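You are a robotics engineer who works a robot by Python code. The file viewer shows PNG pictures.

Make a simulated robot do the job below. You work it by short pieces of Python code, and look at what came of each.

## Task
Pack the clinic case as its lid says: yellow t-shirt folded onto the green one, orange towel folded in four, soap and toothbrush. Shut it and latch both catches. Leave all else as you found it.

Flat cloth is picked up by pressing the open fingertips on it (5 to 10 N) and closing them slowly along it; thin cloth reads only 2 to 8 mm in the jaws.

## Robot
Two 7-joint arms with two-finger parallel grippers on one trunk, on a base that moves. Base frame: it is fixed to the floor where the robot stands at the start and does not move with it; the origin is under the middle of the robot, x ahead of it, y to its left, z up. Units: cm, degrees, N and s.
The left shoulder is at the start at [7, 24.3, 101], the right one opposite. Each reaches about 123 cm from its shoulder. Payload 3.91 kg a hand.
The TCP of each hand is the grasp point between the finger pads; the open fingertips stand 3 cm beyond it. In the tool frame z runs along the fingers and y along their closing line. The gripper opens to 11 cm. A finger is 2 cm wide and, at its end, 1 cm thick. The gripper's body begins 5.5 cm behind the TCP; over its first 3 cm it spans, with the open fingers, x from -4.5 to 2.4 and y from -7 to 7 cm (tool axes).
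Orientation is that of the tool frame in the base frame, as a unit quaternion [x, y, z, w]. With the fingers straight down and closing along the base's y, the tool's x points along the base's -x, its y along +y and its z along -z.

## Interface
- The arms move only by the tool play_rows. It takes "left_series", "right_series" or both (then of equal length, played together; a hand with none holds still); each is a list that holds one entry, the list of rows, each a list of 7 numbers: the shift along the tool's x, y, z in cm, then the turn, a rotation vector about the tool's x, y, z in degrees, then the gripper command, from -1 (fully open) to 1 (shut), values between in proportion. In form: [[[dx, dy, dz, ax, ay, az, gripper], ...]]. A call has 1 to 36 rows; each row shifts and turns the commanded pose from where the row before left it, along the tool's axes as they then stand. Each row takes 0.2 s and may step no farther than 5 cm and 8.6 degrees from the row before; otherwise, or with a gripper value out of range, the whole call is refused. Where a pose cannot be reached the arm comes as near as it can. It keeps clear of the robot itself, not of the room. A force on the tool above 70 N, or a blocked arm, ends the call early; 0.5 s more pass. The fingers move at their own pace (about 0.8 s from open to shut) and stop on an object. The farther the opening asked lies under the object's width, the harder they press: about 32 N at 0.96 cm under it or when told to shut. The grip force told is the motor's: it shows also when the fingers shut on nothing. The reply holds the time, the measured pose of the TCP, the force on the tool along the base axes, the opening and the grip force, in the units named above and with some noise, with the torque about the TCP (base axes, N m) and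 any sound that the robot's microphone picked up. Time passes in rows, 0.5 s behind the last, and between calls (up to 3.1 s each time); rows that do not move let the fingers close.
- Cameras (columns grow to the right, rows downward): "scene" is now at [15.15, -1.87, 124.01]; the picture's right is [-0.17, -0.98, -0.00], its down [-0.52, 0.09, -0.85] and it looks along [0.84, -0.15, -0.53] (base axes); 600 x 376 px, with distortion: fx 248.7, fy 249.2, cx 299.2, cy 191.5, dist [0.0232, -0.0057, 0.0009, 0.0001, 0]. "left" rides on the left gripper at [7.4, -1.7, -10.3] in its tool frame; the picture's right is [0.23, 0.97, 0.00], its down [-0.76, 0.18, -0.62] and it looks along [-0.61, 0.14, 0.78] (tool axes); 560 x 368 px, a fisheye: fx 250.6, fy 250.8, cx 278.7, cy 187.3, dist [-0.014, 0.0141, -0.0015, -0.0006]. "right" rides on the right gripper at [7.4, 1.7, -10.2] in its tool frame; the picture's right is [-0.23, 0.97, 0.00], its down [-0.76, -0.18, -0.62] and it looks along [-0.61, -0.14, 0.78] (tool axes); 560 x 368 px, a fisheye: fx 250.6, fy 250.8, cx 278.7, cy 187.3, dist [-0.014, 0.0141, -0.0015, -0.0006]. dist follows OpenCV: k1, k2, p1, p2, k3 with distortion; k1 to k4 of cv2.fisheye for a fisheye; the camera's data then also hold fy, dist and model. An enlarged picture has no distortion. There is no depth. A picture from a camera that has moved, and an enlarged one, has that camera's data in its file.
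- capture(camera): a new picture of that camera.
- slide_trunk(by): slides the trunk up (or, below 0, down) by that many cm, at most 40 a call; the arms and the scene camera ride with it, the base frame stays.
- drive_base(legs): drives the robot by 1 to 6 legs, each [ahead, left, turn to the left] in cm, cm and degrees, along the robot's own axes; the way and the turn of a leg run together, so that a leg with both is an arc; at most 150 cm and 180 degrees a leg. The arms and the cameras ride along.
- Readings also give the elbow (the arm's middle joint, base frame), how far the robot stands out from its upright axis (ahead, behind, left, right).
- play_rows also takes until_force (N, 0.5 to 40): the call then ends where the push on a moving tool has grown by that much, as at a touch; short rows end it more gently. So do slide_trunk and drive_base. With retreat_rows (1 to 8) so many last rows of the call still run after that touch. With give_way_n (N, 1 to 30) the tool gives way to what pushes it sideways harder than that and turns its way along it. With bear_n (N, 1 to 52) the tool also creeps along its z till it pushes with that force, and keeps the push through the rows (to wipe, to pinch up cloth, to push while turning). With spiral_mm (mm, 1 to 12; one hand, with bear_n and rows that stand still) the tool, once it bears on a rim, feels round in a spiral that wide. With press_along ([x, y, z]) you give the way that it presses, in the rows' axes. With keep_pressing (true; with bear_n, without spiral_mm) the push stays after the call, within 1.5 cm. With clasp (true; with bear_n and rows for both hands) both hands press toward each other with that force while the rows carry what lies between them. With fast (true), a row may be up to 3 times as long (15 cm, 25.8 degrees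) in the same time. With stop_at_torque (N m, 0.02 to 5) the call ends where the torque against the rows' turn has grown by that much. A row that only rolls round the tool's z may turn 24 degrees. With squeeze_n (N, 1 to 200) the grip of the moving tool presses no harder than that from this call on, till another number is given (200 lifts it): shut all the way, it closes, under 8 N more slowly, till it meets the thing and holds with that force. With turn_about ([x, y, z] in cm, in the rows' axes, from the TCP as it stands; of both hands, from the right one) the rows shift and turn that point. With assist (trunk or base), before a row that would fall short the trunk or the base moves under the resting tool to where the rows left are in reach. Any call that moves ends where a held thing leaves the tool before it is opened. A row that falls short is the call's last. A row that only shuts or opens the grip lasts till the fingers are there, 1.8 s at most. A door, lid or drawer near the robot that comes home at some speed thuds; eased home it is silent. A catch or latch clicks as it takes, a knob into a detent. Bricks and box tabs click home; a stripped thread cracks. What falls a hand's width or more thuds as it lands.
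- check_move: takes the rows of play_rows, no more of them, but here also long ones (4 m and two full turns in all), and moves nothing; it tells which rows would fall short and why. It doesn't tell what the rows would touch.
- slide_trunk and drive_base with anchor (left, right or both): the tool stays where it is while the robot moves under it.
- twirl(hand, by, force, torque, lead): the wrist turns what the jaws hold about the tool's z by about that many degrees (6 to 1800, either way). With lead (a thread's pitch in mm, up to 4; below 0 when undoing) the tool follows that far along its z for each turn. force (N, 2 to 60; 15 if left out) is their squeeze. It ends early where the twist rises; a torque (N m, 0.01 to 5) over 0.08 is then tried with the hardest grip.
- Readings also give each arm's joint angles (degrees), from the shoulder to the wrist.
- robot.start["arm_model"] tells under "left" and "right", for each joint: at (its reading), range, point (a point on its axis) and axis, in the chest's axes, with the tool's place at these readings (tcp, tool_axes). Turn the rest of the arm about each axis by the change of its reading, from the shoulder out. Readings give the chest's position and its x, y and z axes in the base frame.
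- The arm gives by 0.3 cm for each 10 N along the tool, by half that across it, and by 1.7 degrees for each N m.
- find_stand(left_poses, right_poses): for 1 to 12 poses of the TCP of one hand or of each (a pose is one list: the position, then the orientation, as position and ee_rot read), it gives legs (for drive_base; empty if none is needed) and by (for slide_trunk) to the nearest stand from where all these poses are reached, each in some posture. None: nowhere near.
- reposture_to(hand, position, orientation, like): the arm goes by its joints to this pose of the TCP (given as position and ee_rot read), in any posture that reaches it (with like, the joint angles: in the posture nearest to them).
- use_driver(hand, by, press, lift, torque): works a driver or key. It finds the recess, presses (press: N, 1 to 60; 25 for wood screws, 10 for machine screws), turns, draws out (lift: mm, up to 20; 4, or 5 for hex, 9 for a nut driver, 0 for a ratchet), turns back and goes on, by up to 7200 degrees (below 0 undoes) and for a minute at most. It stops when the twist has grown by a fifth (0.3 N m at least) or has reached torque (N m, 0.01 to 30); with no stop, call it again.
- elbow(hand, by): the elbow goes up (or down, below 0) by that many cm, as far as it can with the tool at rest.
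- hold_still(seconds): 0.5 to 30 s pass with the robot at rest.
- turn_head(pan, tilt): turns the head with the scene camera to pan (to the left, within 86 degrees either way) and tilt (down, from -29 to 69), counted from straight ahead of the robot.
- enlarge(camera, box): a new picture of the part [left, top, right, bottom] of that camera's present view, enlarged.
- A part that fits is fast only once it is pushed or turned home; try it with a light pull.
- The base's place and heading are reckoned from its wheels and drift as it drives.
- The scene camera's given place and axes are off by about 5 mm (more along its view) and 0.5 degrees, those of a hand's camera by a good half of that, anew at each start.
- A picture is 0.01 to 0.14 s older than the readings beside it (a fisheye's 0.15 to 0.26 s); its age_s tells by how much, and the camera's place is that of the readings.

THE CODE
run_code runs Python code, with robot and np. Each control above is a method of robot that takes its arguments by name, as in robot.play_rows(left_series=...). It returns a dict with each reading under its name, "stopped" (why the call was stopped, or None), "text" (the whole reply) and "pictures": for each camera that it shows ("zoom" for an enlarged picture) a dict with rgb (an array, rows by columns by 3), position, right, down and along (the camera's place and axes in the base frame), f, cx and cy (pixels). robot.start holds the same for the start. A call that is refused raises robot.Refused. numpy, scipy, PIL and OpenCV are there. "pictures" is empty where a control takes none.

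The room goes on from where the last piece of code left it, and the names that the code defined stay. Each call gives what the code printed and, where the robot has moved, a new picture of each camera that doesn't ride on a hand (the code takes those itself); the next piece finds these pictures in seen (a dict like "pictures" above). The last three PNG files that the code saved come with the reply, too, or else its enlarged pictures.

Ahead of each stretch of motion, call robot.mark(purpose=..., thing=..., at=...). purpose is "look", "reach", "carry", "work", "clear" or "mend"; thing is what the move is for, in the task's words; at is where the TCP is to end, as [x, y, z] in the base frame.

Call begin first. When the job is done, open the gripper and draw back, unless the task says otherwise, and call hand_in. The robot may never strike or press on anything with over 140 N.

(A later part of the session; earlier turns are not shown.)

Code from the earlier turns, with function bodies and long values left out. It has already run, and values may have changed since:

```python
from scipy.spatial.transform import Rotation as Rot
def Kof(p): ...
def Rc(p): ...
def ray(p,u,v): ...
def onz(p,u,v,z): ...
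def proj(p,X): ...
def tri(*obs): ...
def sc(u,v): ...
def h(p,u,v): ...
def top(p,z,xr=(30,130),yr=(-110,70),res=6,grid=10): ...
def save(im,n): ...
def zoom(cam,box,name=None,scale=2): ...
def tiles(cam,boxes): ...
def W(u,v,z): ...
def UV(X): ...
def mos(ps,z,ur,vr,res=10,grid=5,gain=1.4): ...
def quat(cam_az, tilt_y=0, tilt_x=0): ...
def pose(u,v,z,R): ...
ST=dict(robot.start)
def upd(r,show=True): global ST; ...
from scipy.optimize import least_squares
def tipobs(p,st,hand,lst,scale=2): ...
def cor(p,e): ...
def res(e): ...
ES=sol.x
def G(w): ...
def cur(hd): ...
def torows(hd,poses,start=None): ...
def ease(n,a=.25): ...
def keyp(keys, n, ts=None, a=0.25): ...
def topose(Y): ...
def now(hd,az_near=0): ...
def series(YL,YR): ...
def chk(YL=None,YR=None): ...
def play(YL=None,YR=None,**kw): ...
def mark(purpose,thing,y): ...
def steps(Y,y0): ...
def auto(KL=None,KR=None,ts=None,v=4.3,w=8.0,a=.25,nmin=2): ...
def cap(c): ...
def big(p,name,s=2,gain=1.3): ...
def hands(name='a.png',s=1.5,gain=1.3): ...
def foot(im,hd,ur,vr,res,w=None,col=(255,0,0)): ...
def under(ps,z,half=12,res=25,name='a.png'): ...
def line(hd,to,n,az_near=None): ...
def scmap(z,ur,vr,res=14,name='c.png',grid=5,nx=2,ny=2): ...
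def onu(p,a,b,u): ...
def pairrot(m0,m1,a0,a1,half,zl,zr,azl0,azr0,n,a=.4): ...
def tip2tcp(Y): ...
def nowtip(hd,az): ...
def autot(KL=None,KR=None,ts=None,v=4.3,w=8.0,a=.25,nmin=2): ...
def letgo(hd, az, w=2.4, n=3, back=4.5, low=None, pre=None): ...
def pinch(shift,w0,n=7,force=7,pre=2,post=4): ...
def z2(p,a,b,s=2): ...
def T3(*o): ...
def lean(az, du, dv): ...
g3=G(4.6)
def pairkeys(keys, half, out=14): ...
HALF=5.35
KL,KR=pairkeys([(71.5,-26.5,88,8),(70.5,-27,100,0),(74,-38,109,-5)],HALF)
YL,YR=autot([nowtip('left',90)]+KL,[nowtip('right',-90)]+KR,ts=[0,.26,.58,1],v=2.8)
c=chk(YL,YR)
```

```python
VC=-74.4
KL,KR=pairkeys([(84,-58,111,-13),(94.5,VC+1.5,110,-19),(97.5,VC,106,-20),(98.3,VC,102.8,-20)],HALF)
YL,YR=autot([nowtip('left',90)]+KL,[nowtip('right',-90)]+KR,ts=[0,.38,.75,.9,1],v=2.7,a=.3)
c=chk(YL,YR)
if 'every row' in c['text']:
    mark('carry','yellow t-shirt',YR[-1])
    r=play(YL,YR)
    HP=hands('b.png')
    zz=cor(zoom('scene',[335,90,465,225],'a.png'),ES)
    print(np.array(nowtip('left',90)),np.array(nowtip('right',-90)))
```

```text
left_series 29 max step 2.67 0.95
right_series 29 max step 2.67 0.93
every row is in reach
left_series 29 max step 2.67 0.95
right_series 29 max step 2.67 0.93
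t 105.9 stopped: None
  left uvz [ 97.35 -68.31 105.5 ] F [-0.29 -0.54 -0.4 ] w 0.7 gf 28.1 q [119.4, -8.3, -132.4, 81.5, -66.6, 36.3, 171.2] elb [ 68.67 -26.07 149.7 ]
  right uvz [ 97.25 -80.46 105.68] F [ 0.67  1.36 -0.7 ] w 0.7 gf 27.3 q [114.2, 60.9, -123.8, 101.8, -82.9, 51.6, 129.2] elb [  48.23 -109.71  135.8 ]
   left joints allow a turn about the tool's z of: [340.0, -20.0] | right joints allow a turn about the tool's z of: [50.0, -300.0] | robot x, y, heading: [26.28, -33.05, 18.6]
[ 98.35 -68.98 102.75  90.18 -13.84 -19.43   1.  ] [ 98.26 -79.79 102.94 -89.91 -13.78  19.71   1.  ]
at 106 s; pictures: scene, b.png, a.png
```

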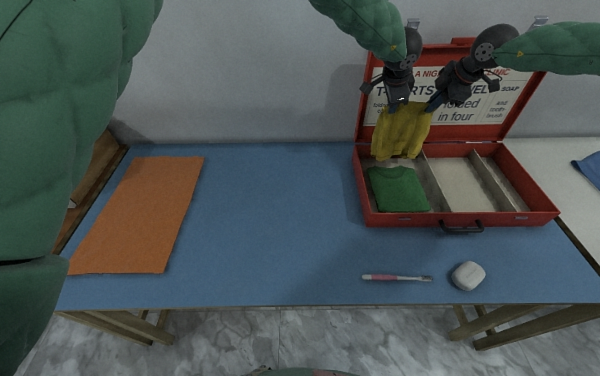

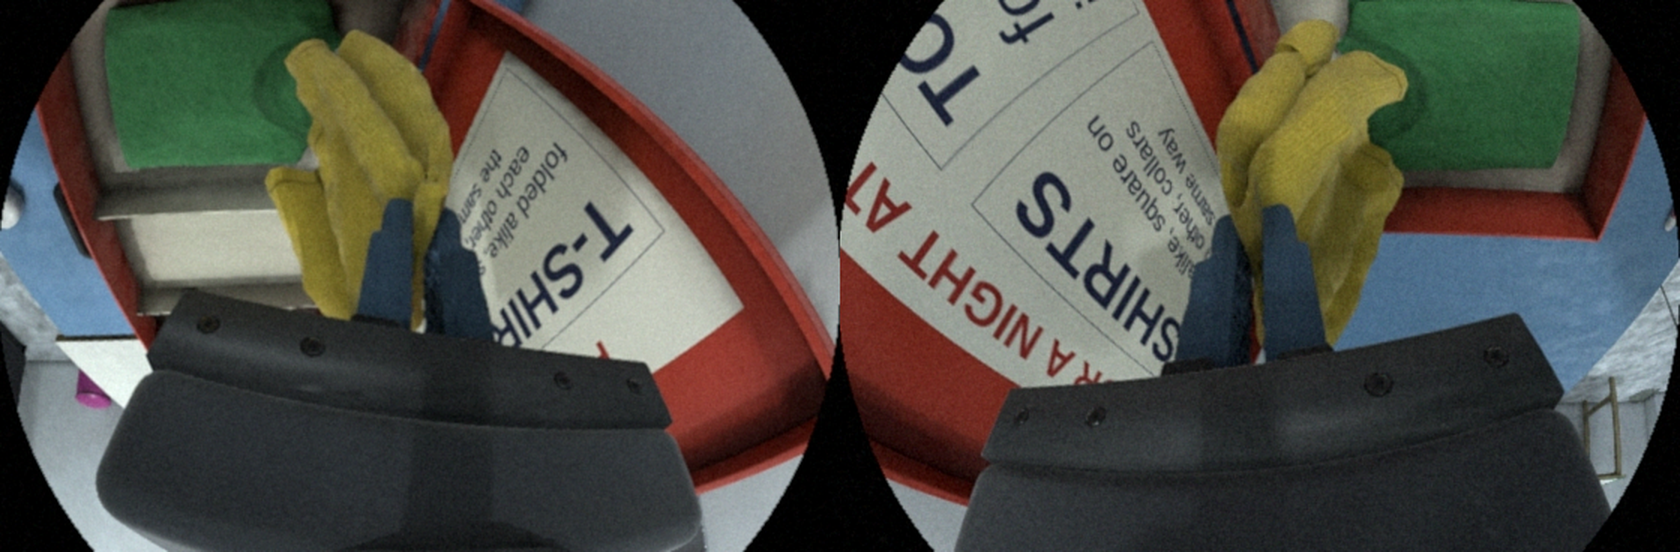

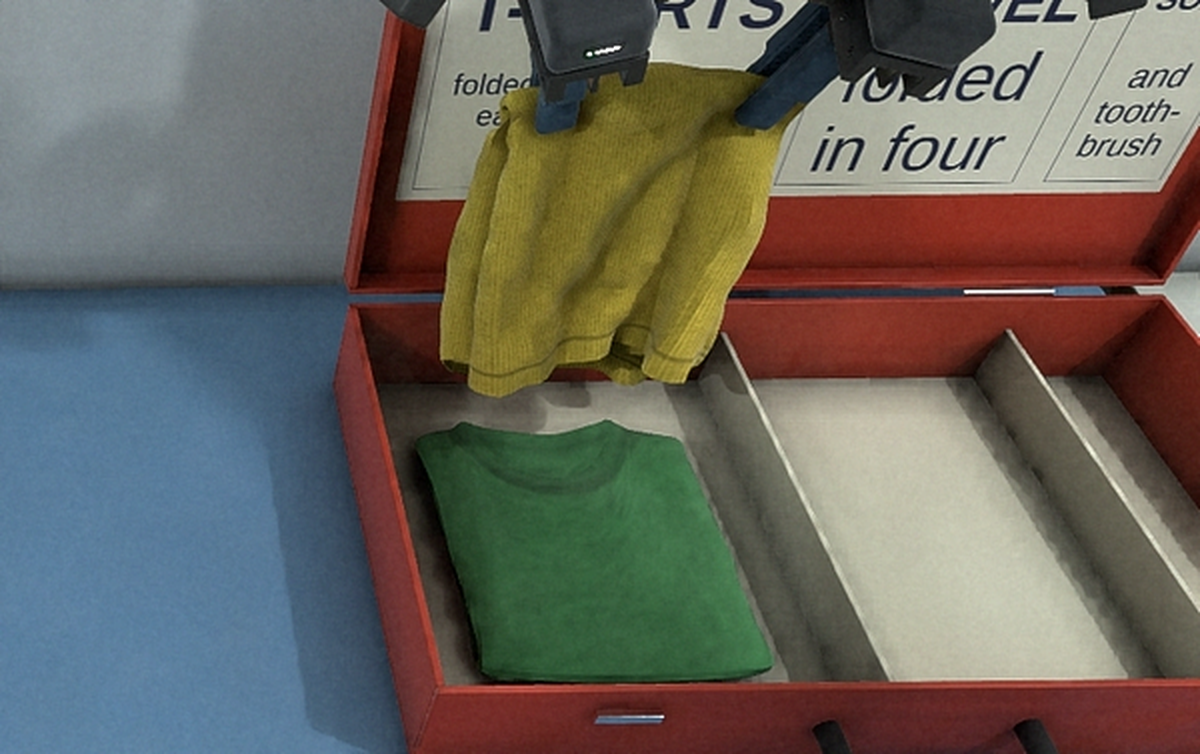

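```python
def hl(a,b): return (HP[0],(a+.5)/1.5-.5,(b+.5)/1.5-.5)
def hr(a,b): return (HP[1],(a-840+.5)/1.5-.5,(b+.5)/1.5-.5)
print('hem L',T3(z2(zz,495,396),hl(288,58)),T3(z2(zz,495,396),hr(1400,175)))
print('hem R',T3(z2(zz,670,382),hr(1406,88)),T3(z2(zz,670,382),hl(268,175)))
print('shoulder L',T3(z2(zz,445,365),hl(352,33)))
print('shoulder R',T3(z2(zz,700,362),hr(1322,24)))
for u in (98,99.5,101): print('collar tip R at u',u,onu(*z2(zz,636,384),u))
save(np.hstack([mos(HP[0],79.6,(70,106),(-90,-58),res=18),mos(HP[1],79.6,(70,106),(-90,-58),res=18)]),'a.png')
```

```text
hem L (array([ 93.31, -68.92,  86.02]), [0.21, 0.21]) (array([ 93.22, -68.69,  86.02]), [0.02, 0.02])
hem R (array([ 92.05, -78.38,  88.32]), [0.16, 0.16]) (array([ 92.6 , -78.86,  87.62]), [0.04, 0.04])
shoulder L (array([ 97.73, -66.92,  84.65]), [0.2, 0.2])
shoulder R (array([ 97.33, -82.82,  85.29]), [0.28, 0.28])
collar tip R at u 98 [ 98.   -79.95  82.53]
collar tip R at u 99.5 [ 99.5  -80.81  81.15]
collar tip R at u 101 [101.   -81.67  79.77]
at 106 s; pictures: a.png
```

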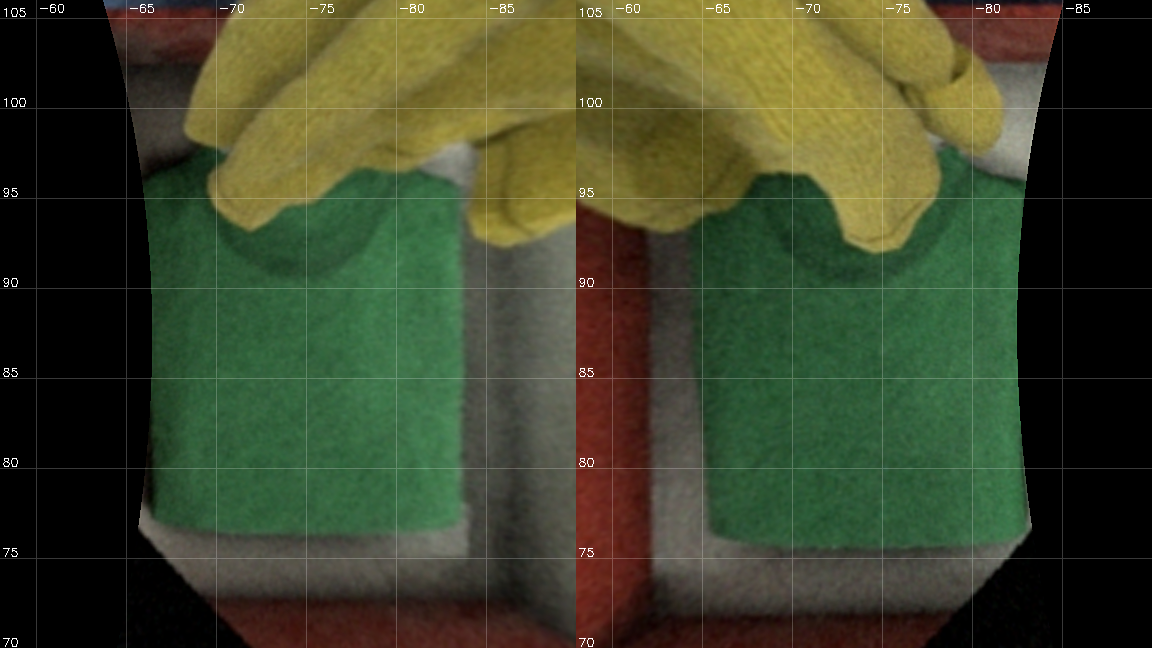

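```python
KL,KR=pairkeys([(100.6,VC,101.6,-20),(100.2,VC,99.8,-20),(96,VC,96.8,-20),(89.8,VC,92.3,-20),(84.3,VC,87.5,-20),(80.6,VC,83.8,-20),(78.6,VC,82,-20)],HALF)
KL=[nowtip('left',90)]+KL; KR=[nowtip('right',-90)]+KR
dd=np.r_[0,np.cumsum(np.linalg.norm(np.diff(np.array(KL)[:,:3],axis=0),axis=1))]
YL,YR=autot(KL,KR,ts=dd/dd[-1],v=1.9,a=.25)
c=chk(YL,YR)
if 'every row' in c['text']:
    mark('carry','yellow t-shirt',YR[-1])
    r=play(YL,YR)
    HP=hands('b.png')
    zz=cor(zoom('scene',[335,120,465,235],'a.png'),ES)
    print(np.array(nowtip('left',90)),np.array(nowtip('right',-90)))
    save(np.hstack([mos(HP[0],81,(70,106),(-90,-58),res=18),mos(HP[1],81,(70,106),(-90,-58),res=18)]),'c.png')
```

```text
left_series 24 max step 1.85 0.09
right_series 24 max step 1.85 0.12
left hand would fall short: row 10, 11, 12, 13, 14, 15, 16, 17, 18, 19, 20, 21, 22, 23 (row 10: the arm would meet the robot's body; short by 0.3 cm and 0.0 degrees; another posture of the arm reaches the last pose; with assist the robot looks for a place from which the rows are in reach)
at 106 s; pictures: scene
```

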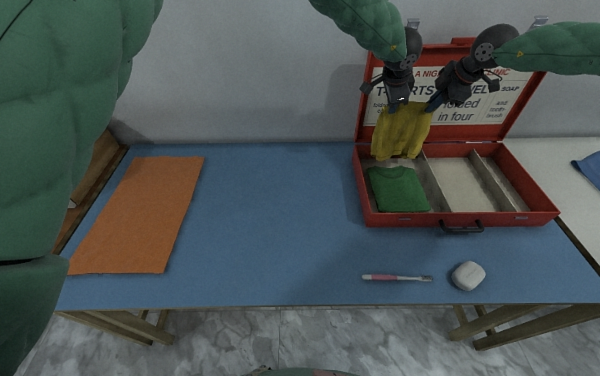

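```python
keys=[(100.6,VC,101.6,-20),(100.2,VC,99.8,-20),(96,VC,96.8,-20),(89.8,VC,92.3,-20),(84.3,VC,87.5,-20),(80.6,VC,83.8,-20),(78.6,VC,82,-20),(77.2,VC,81,-20)]
def laykeys(keys,azs):
    KL=[nowtip('left',90)]+[[u,v+HALF,z]+lean(a,du,14)+[1] for (u,v,z,du),a in zip(keys,azs)]
    KR=[nowtip('right',-90)]+[[u,v-HALF,z]+lean(-90,du,-14)+[1] for (u,v,z,du) in keys]
    dd=np.r_[0,np.cumsum(np.linalg.norm(np.diff(np.array(KL)[:,:3],axis=0),axis=1))]
    return autot(KL,KR,ts=dd/dd[-1],v=1.9,a=.25)
for aend in (82,76,70,62):
    azs=90+(aend-90)*np.array([.05,.1,.35,.65,.85,.95,1,1])
    print(aend); c=chk(*laykeys(keys,azs))
```

```text
82
left_series 25 max step 1.88 0.75
right_series 25 max step 1.88 0.12
left hand would fall short: row 11, 12, 13, 14, 15, 16, 17, 18, 19, 20, 21, 22, 23, 24 (row 11: the arm would meet the robot's body; short by 0.5 cm and 0.0 degrees; another posture of the arm reaches the last pose; with assist the robot looks for a place from which the rows are in reach)
76
left_series 25 max step 1.88 1.31
right_series 25 max step 1.88 0.12
left hand would fall short: row 12, 13, 14, 15, 16, 17, 18, 19, 20, 21, 22, 23, 24 (row 12: the arm would meet the robot's body; short by 1.1 cm and 1.0 degrees; another posture of the arm reaches the last pose; with assist the robot looks for a place from which the rows are in reach)
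70
left_series 25 max step 1.88 1.88
right_series 25 max step 1.88 0.12
left hand would fall short: row 13, 14, 15, 16, 17, 18, 19, 20, 21, 22, 23, 24 (row 13: the arm would meet the robot's body; short by 1.3 cm and 1.0 degrees; another posture of the arm reaches the last pose; with assist the robot looks for a place from which the rows are in reach)
62
left_series 25 max step 1.88 2.65
right_series 25 max step 1.88 0.12
every row is in reach
at 106 s; pictures: scene
```

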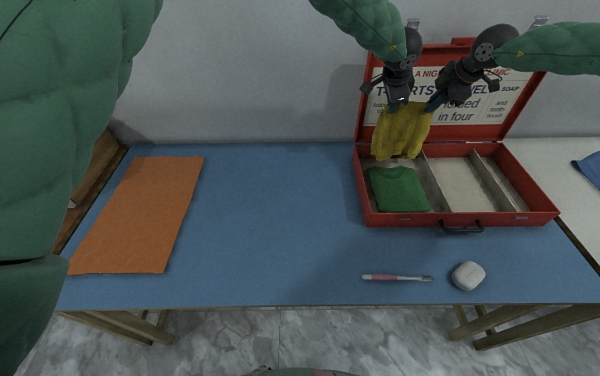

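```python
print(ST['time_s'],np.array(nowtip('left',90)),np.array(nowtip('right',-90)))
def laykeys2(keys,aend,dend,out=14):
    f=np.array([.15,.3,.6,.85,.95,1,1,1])
    KL=[nowtip('left',90)]+[[u,v+HALF,z]+lean(90+(aend-90)*k,-20+(dend+20)*k,14+(out-14)*k)+[1] for (u,v,z,du),k in zip(keys,f)]
    KR=[nowtip('right',-90)]+[[u,v-HALF,z]+lean(-90,du,-14)+[1] for (u,v,z,du) in keys]
    dd=np.r_[0,np.cumsum(np.linalg.norm(np.diff(np.array(KL)[:,:3],axis=0),axis=1))]
    return autot(KL,KR,ts=dd/dd[-1],v=1.9,a=.25)
for aend,dend,out in ((80,-10,14),(80,-15,20),(76,-15,18),(85,-5,14)):
    print(aend,dend,out); c=chk(*laykeys2(keys,aend,dend,out))
```

```text
105.9 [ 98.35 -68.98 102.75  90.18 -13.84 -19.43   1.  ] [ 98.26 -79.79 102.94 -89.91 -13.78  19.71   1.  ]
80 -10 14
left_series 25 max step 1.84 1.63
right_series 25 max step 1.88 0.12
left hand would fall short: row 19, 20, 21, 22, 23, 24 (row 19: the arm would meet the robot's body; short by 0.3 cm and 0.0 degrees; another posture of the arm reaches the last pose; with assist the robot looks for a place from which the rows are in reach)
80 -15 20
left_series 25 max step 1.86 1.31
right_series 25 max step 1.88 0.12
left hand would fall short: row 15, 16, 17, 18, 19, 20, 21, 22, 23, 24 (row 15: the arm would meet the robot's body; short by 0.7 cm and 0.0 degrees; another posture of the arm reaches the last pose; with assist the robot looks for a place from which the rows are in reach)
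76 -15 18
left_series 25 max step 1.86 1.68
right_series 25 max step 1.88 0.12
left hand would fall short: row 16, 17, 18, 19, 20, 21, 22, 23, 24 (row 16: the arm would meet the robot's body; short by 1.4 cm and 0.0 degrees; another posture of the arm reaches the last pose; with assist the robot looks for a place from which the rows are in reach)
85 -5 14
left_series 25 max step 1.82 1.8
right_series 25 max step 1.88 0.12
left hand would fall short: row 24 (row 24: the arm would meet the robot's body; short by 0.6 cm and 0.0 degrees; another posture of the arm reaches the last pose; with assist the robot looks for a place from which the rows are in reach)
at 106 s; pictures: scene
```

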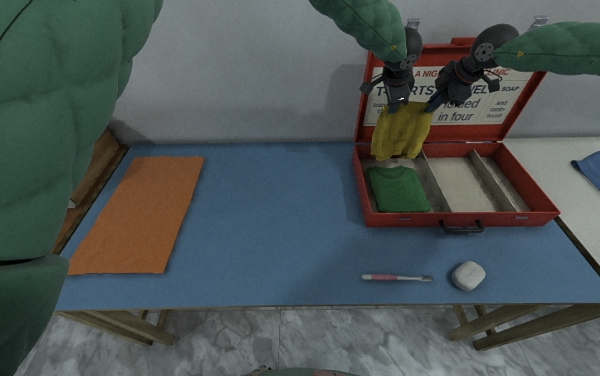

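```python
mark('carry','yellow t-shirt',now('right',-90))
r=upd(robot.drive_base(legs=[[0,-22,0]],anchor='both'))
print(np.array(nowtip('left',90)),np.array(nowtip('right',-90)))
c=chk(*laykeys2(keys,90,-20))
HP=hands('b.png')
ps=scmap(85.5,(62,112),(-122,-55),res=14,name='a.png')
_=scmap(79.6,(62,112),(-100,-55),res=14,name='c.png')
```

```text
t 111.7 stopped: None
  left uvz [ 97.37 -67.77 105.57] F [-0.29 -0.54 -0.2 ] w 0.7 gf 28.4 q [125.2, 8.9, -140.2, 98.7, -72.4, 29.0, 168.0] elb [ 66.7  -30.99 154.5 ]
  right uvz [ 97.27 -79.98 105.7 ] F [ 0.6   1.17 -0.5 ] w 0.7 gf 27.6 q [113.0, 43.9, -122.7, 106.1, -90.1, 48.3, 153.8] elb [  59.67 -120.84  140.1 ]
   robot x, y, heading: [32.95, -53.53, 18.5]
[ 98.37 -68.44 102.82  90.18 -13.84 -19.43   1.  ] [ 98.28 -79.31 102.96 -89.82 -13.77  19.73   1.  ]
left_series 25 max step 1.89 0.08
right_series 25 max step 1.89 0.13
every row is in reach
at 112 s; pictures: scene, b.png, a.png, c.png
```

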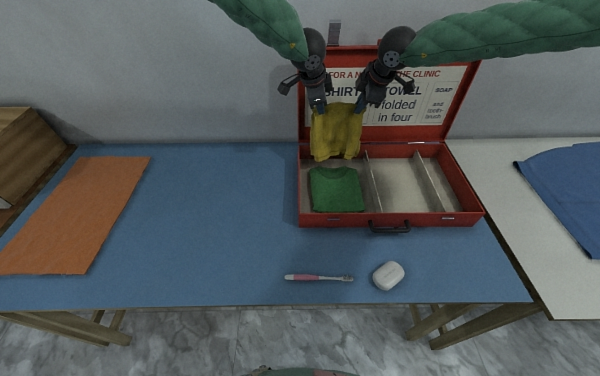

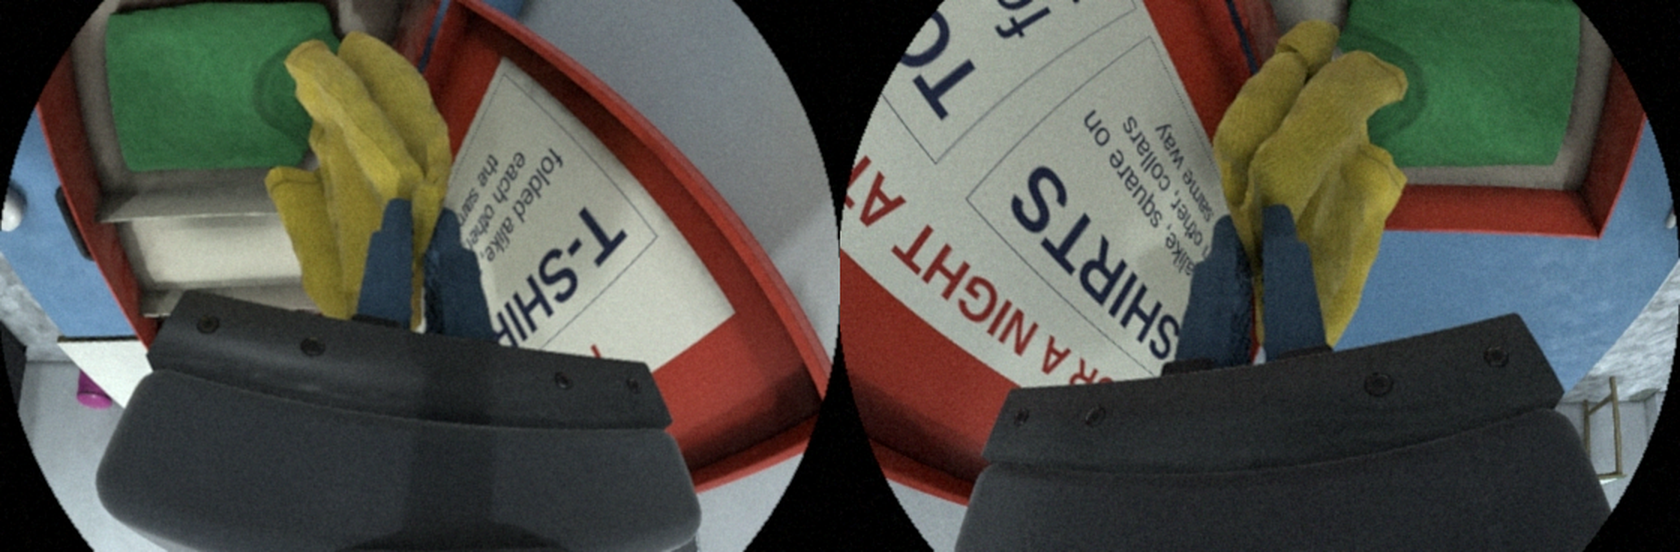

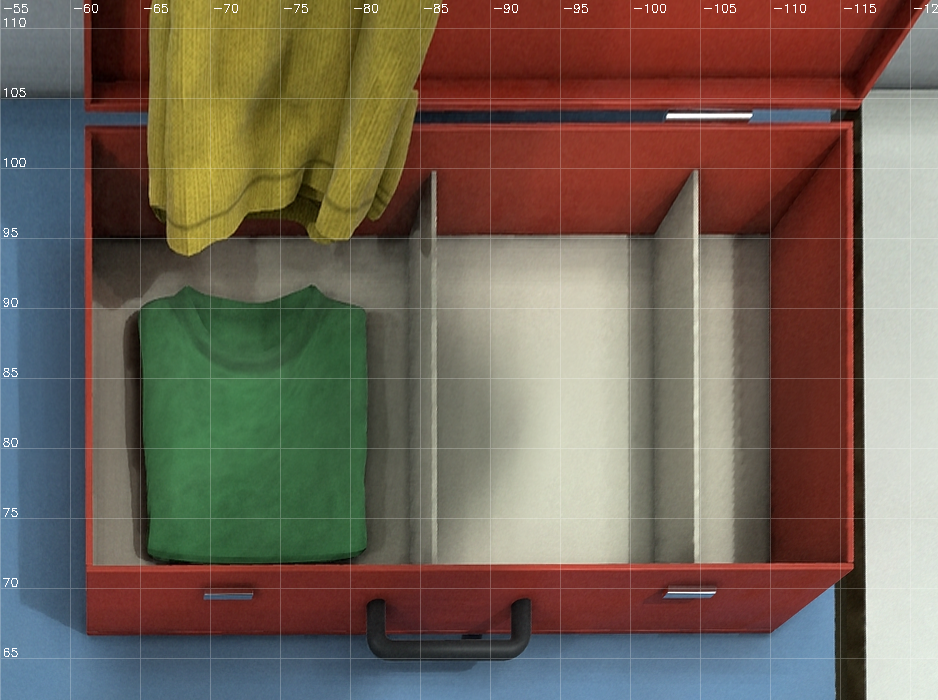

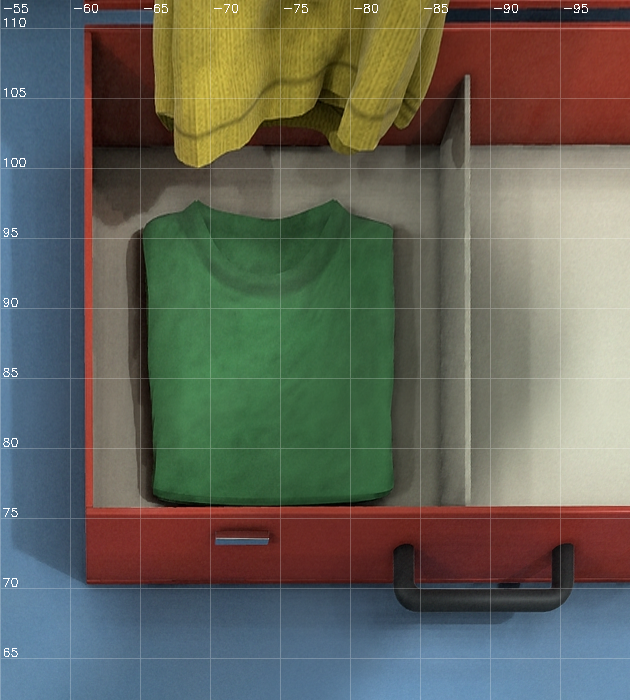

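```python
VC=-74.1
KL,KR=pairkeys([(100.6,VC,101.6,-20),(100.2,VC,99.8,-20),(96,VC,96.8,-20),(89.8,VC,92.3,-20),(84.3,VC,87.5,-20),(80.6,VC,83.8,-20),(78.6,VC,82,-20)],HALF)
KL=[nowtip('left',90)]+KL; KR=[nowtip('right',-90)]+KR
dd=np.r_[0,np.cumsum(np.linalg.norm(np.diff(np.array(KL)[:,:3],axis=0),axis=1))]
YL,YR=autot(KL,KR,ts=dd/dd[-1],v=1.9,a=.25)
mark('carry','yellow t-shirt',YR[-1])
r=play(YL,YR)
HP=hands('b.png')
zz=cor(zoom('scene',[280,130,400,235],'a.png'),ES)
print(np.array(nowtip('left',90)),np.array(nowtip('right',-90)))
save(np.hstack([mos(HP[0],81,(70,106),(-90,-58),res=18),mos(HP[1],81,(70,106),(-90,-58),res=18)]),'c.png')
```

```text
left_series 24 max step 1.86 0.09
right_series 24 max step 1.86 0.14
t 121.8 stopped: stopped in row 23 (left hand): the arm was blocked; the commanded pose is now the measured one
  left uvz [ 79.18 -68.27  86.46] F [ 0.16 -0.16 -0.5 ] w 0.73 gf 28.8 q [40.1, 22.5, -60.1, 116.4, -146.1, 93.0, 162.4] elb [ 55.6  -19.45  87.9 ]
  right uvz [ 78.94 -80.28  86.04] F [ 0.48  0.79 -0.4 ] w 0.7 gf 27.6 q [79.9, 56.0, -105.6, 124.4, -126.6, 55.8, 171.8] elb [  53.42 -128.45  119.1 ]
   left joints allow a turn about the tool's z of: [360.0, -30.0] | right joints allow a turn about the tool's z of: [0.0, -360.0] | the left forearm leant on something, up to 58 N | robot x, y, heading: [32.98, -53.51, 18.4] | hardest press of base, trunk or arm so far: 51 N | stops so far: 1 | stopped in row 23 (left hand): the arm was blocked; the commanded pose is now the measured one
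[ 80.2  -68.93  83.72  90.09 -13.55 -19.8    1.  ] [ 79.94 -79.6   83.3  -90.06 -14.    19.56   1.  ]
at 122 s; hardest press of base, trunk or arm so far: 51 N; pictures: scene, b.png, a.png, c.png
```

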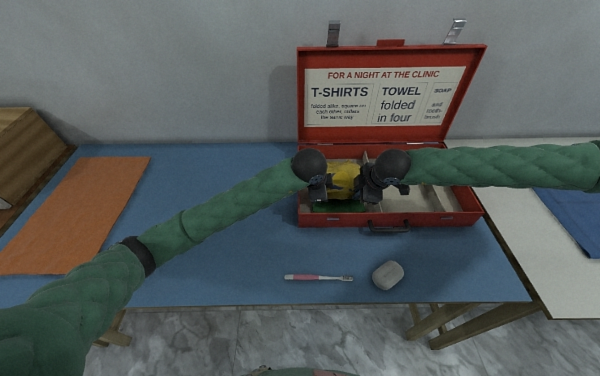

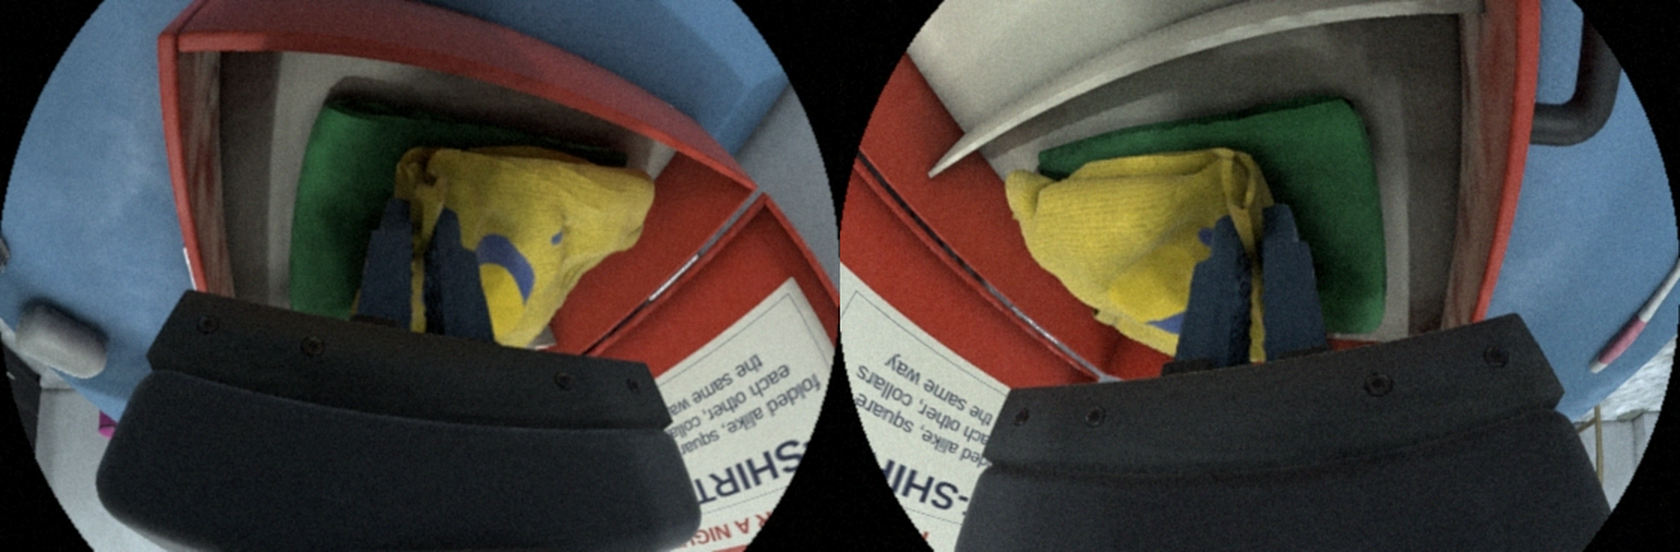

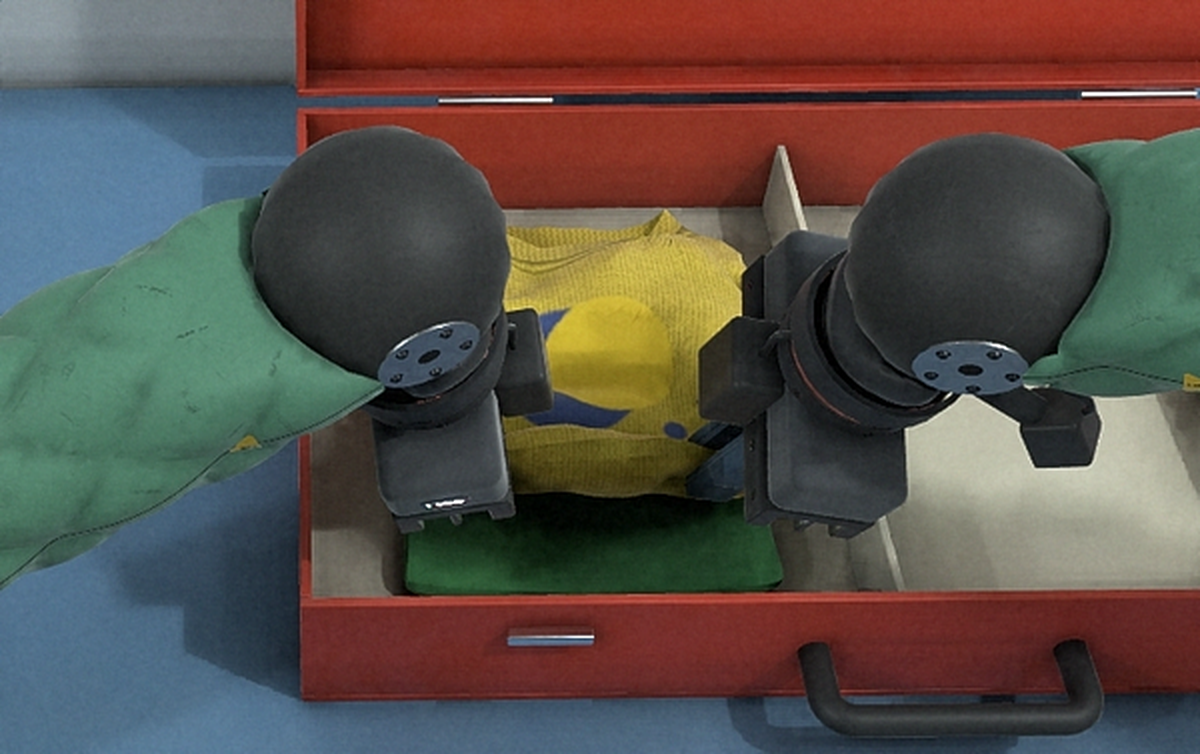

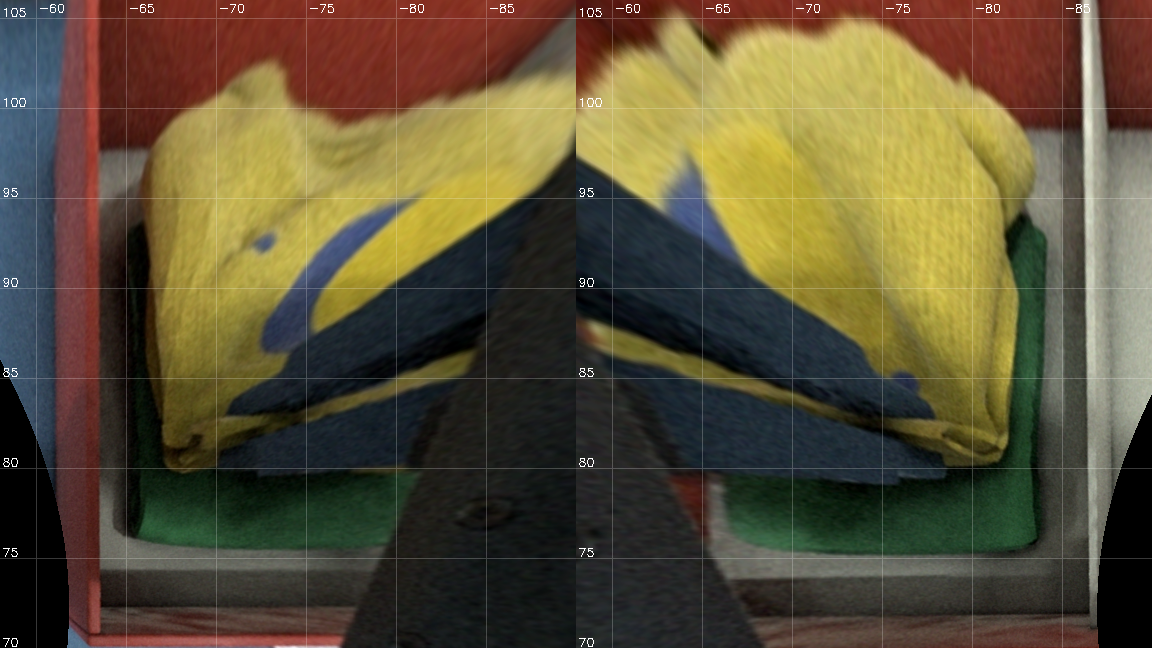

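```python
AM=robot.start['arm_model']
def fk(hd,q,chest=None):
    m=AM[hd]; cp,ca=chest or (np.array(ST['chest position'],float),np.array(ST['chest axes'],float).T)
    Rm=np.eye(3); t=np.zeros(3); pts=[]
    for i in range(7):
        a=np.array(m['axis'][i]); a=a/np.linalg.norm(a); p=np.array(m['point'][i]); pts.append(cp+ca@(Rm@p+t))
        Ri=Rot.from_rotvec(a*np.radians(q[i]-m['at'][i])).as_matrix(); t=t+Rm@(p-Ri@p); Rm=Rm@Ri
    return cp+ca@(Rm@np.array(m['tcp'])+t),Rot.from_matrix(ca@Rm@np.array(m['tool_axes']).T),pts
def ik(hd,y,ez,q0=None,chest=None):
    q0=np.array(ST[hd+'_joint angles'] if q0 is None else q0,float); P=W(*y[:3]); Rt=quat(*y[3:6])
    def f(q):
        p,R,pts=fk(hd,q,chest); return np.r_[p-P,np.degrees((Rt.inv()*R).as_rotvec()),pts[3][2]-ez,(q-q0)*1e-3]
    s=least_squares(f,q0); return s.x,UV(fk(hd,s.x,chest)[2][3]),np.abs(s.fun[:7]).max()
for hd in('left','right'):
    p,R,pts=fk(hd,ST[hd+'_joint angles']); print(hd,UV(p),UV(ST[hd+'_position']),UV(pts[3]),UV(ST[hd+'_elbow']))
for az,du in((90,-20),(90,-10),(80,-10),(75,-10),(80,0),(70,-15)):
    y=tip2tcp([[77.5,-68.8,81.3]+lean(az,du,14)+[1]])[0]
    print(az,du,[ (ez,round(ik('left',y,ez)[0][6])) for ez in(90,100,110,120,130)])
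y=tip2tcp([[77.5,-79.5,81.3]+lean(-90,-20,-14)+[1]])[0]
print('R',[ (ez,round(ik('right',y,ez)[0][6])) for ez in(90,100,110,120,130,140)])
```

```text
left [ 78.64 -68.12  87.01] [ 79.18 -68.27  86.46] [ 55.85 -19.5   87.89] [ 55.6  -19.45  87.9 ]
right [ 78.4  -80.18  86.63] [ 78.94 -80.28  86.04] [  53.67 -128.56  119.03] [  53.42 -128.45  119.1 ]
90 -20 [(90, 168), (100, 179), (110, 189), (120, 199), (130, 210)]
90 -10 [(90, 164), (100, 173), (110, 181), (120, 188), (130, 195)]
80 -10 [(90, 154), (100, 163), (110, 171), (120, 178), (130, 185)]
75 -10 [(90, 149), (100, 158), (110, 166), (120, 173), (130, 180)]
80 0 [(90, 151), (100, 158), (110, 163), (120, 167), (130, 169)]
70 -15 [(90, 145), (100, 156), (110, 165), (120, 173), (130, 182)]
R [(90, 146), (100, 156), (110, 166), (120, 176), (130, 189), (140, 209)]
at 122 s; hardest press of base, trunk or arm so far: 51 N; pictures: none, as the robot has not moved
```

```python
mark('mend','yellow t-shirt',now('left',90))
print('tipR',T3(z2(zz,667,212),hl(555,317)),T3(z2(zz,667,212),hr(1008,178)))
print('dot',T3(z2(zz,675,430),hr(1207,237)))
for z in(81,82,83,84): print(z,UV(onz(*z2(zz,667,212),z)),UV(onz(*z2(zz,745,265),z)))
r=upd(robot.elbow(hand='left',by=8))
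zl=zoom('left',[250,70,450,250],'a.png'); zr=zoom('right',[90,70,290,250],'b.png')
```

```text
tipR (array([ 97.01, -80.16,  83.25]), [0.2, 0.2]) (array([102.74, -81.65,  78.42]), [0.16, 0.16])
dot (array([ 82.83, -78.57,  83.02]), [0.11, 0.11])
81 [ 99.72 -80.77  81.  ] [ 95.64 -84.27  81.  ]
82 [ 98.64 -80.48  82.  ] [ 94.62 -83.93  82.  ]
83 [ 97.55 -80.18  83.  ] [ 93.59 -83.58  83.  ]
84 [ 96.46 -79.89  84.  ] [ 92.57 -83.23  84.  ]
t 123.4 stopped: None
  left uvz [ 79.18 -68.28  86.43] F [-0.25 -0.13  0.1 ] w 0.73 gf 28.3 q [50.3, 26.7, -71.6, 116.4, -140.2, 86.4, 171.2] elb [ 60.45 -16.02  94.9 ]
  right uvz [ 78.95 -80.23  85.98] F [ 0.63  0.63 -0.4 ] w 0.7 gf 27.7 q [79.8, 56.0, -105.6, 124.4, -126.6, 55.8, 171.8] elb [  53.42 -128.45  119.1 ]
   robot x, y, heading: [32.98, -53.52, 18.4] | hardest press of base, trunk or arm so far: 51 N | stops so far: 1
at 123 s; hardest press of base, trunk or arm so far: 51 N; pictures: scene, a.png, b.png
```

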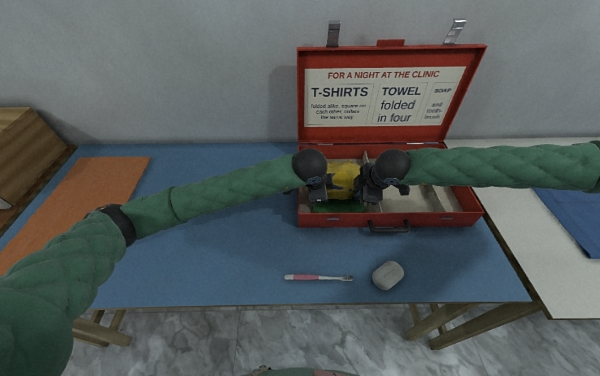

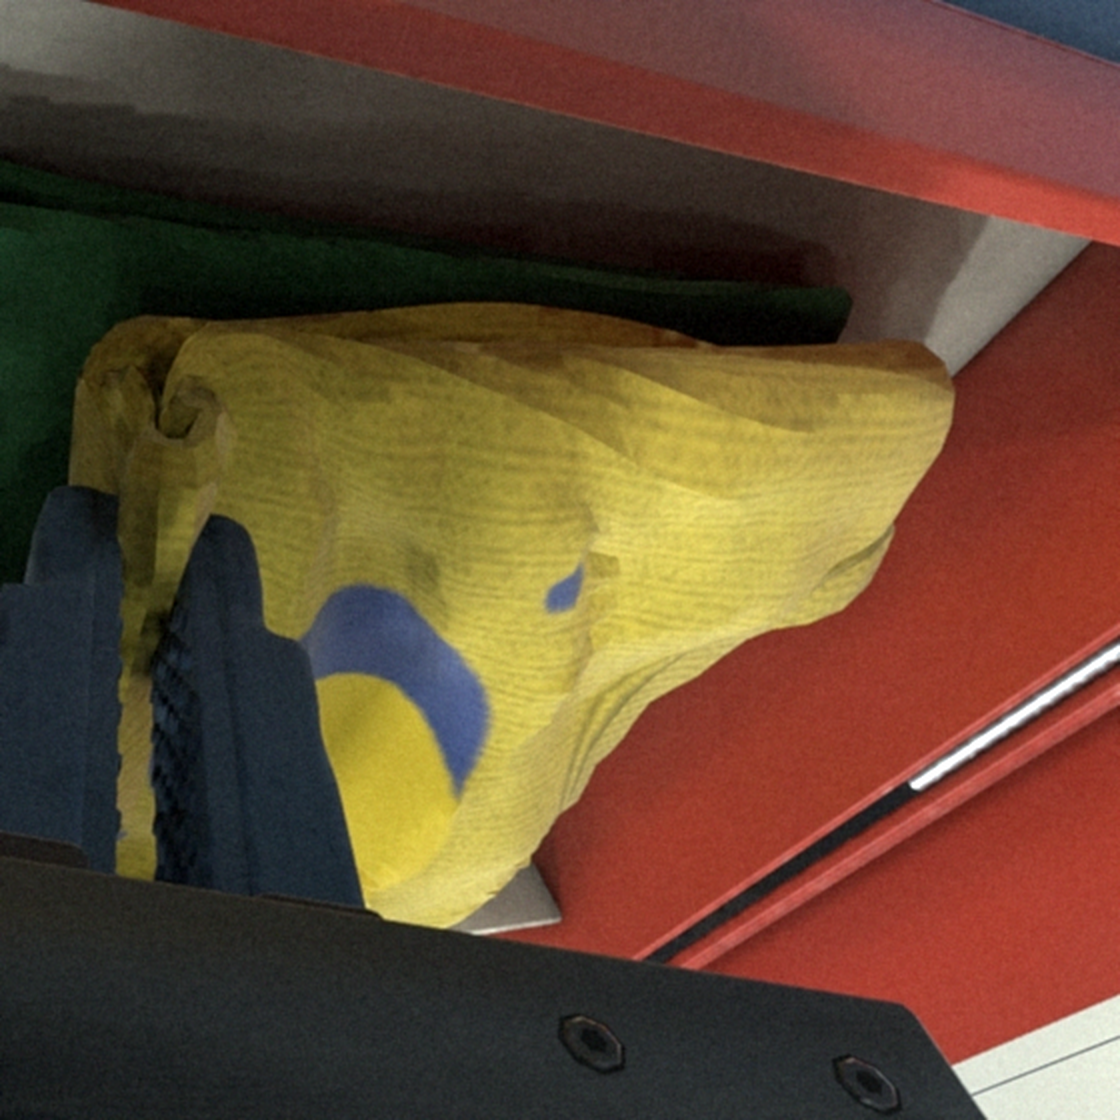

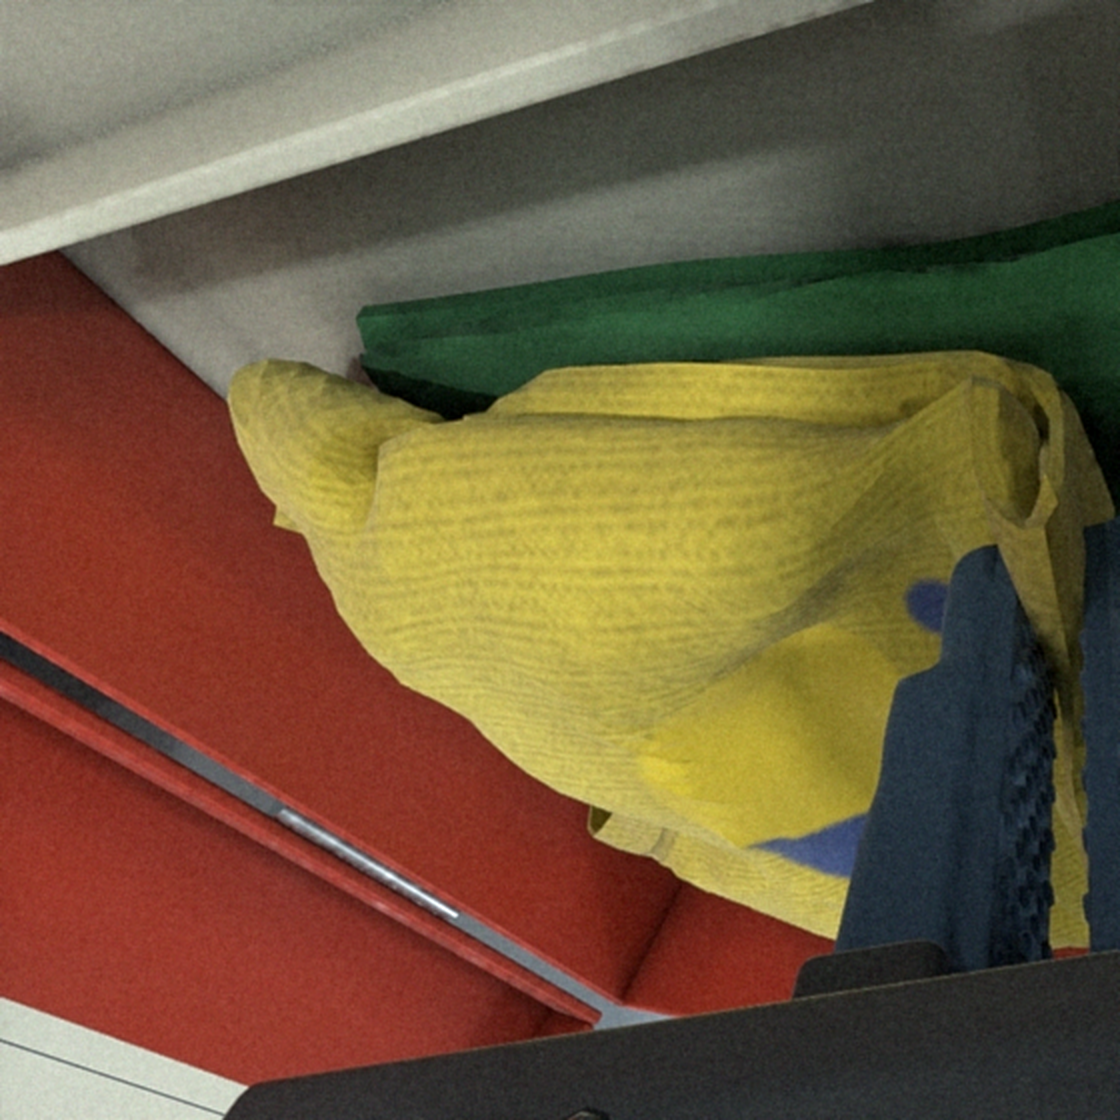

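```python
print('tipR',T3(z2(zz,667,212),z2(zr,275,522)),'tipL',T3(z2(zl,893,525),z2(zr,592,835)))
KL=[nowtip('left',90),[79,-68.85,82.6]+lean(80,-13,14)+[1],[77.5,-68.8,81.4]+lean(76,-10,14)+[1]]
KR=[nowtip('right',-90),[78.9,-79.5,82.4]+lean(-86,-16,-14)+[1],[77.5,-79.5,81.4]+lean(-84,-14,-14)+[1]]
YL,YR=autot(KL,KR,v=.9,w=3)
c=chk(YL,YR)
if 'every row' in c['text']:
    mark('carry','yellow t-shirt',YR[-1])
    r=play(YL,YR)
    HP=hands('b.png')
    zz=cor(zoom('scene',[280,130,400,235],'a.png'),ES)
    print(np.array(nowtip('left',90)),np.array(nowtip('right',-90)))
```

```text
tipR (array([ 98.6 , -80.53,  82.21]), [0.15, 0.15]) tipL (array([ 98.48, -69.01,  82.82]), [0.69, 0.69])
left_series 12 max step 0.38 2.77
right_series 12 max step 0.35 1.22
every row is in reach
left_series 12 max step 0.38 2.77
right_series 12 max step 0.35 1.22
t 127.2 stopped: None
  left uvz [ 77.03 -68.04  84.34] F [0.6  0.22 1.2 ] w 0.73 gf 29.3 q [51.8, 27.7, -73.8, 115.1, -129.8, 84.5, 156.7] elb [ 60.83 -15.2   96.  ]
  right uvz [ 76.83 -80.2   84.16] F [0.73 0.6  0.8 ] w 0.7 gf 28.2 q [79.8, 55.7, -107.0, 124.1, -121.0, 55.7, 162.7] elb [  53.58 -128.29  118.8 ]
   left joints allow a turn about the tool's z of: [360.0, -50.0] | right joints allow a turn about the tool's z of: [10.0, -350.0] | robot x, y, heading: [32.98, -53.52, 18.4] | hardest press of base, trunk or arm so far: 51 N | stops so far: 1
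[ 77.56 -68.77  81.48  76.15 -11.42 -13.17   1.  ] [ 77.54 -79.5   81.33 -84.11 -12.42  14.99   1.  ]
at 128 s; hardest press of base, trunk or arm so far: 51 N; pictures: scene, b.png, a.png
```

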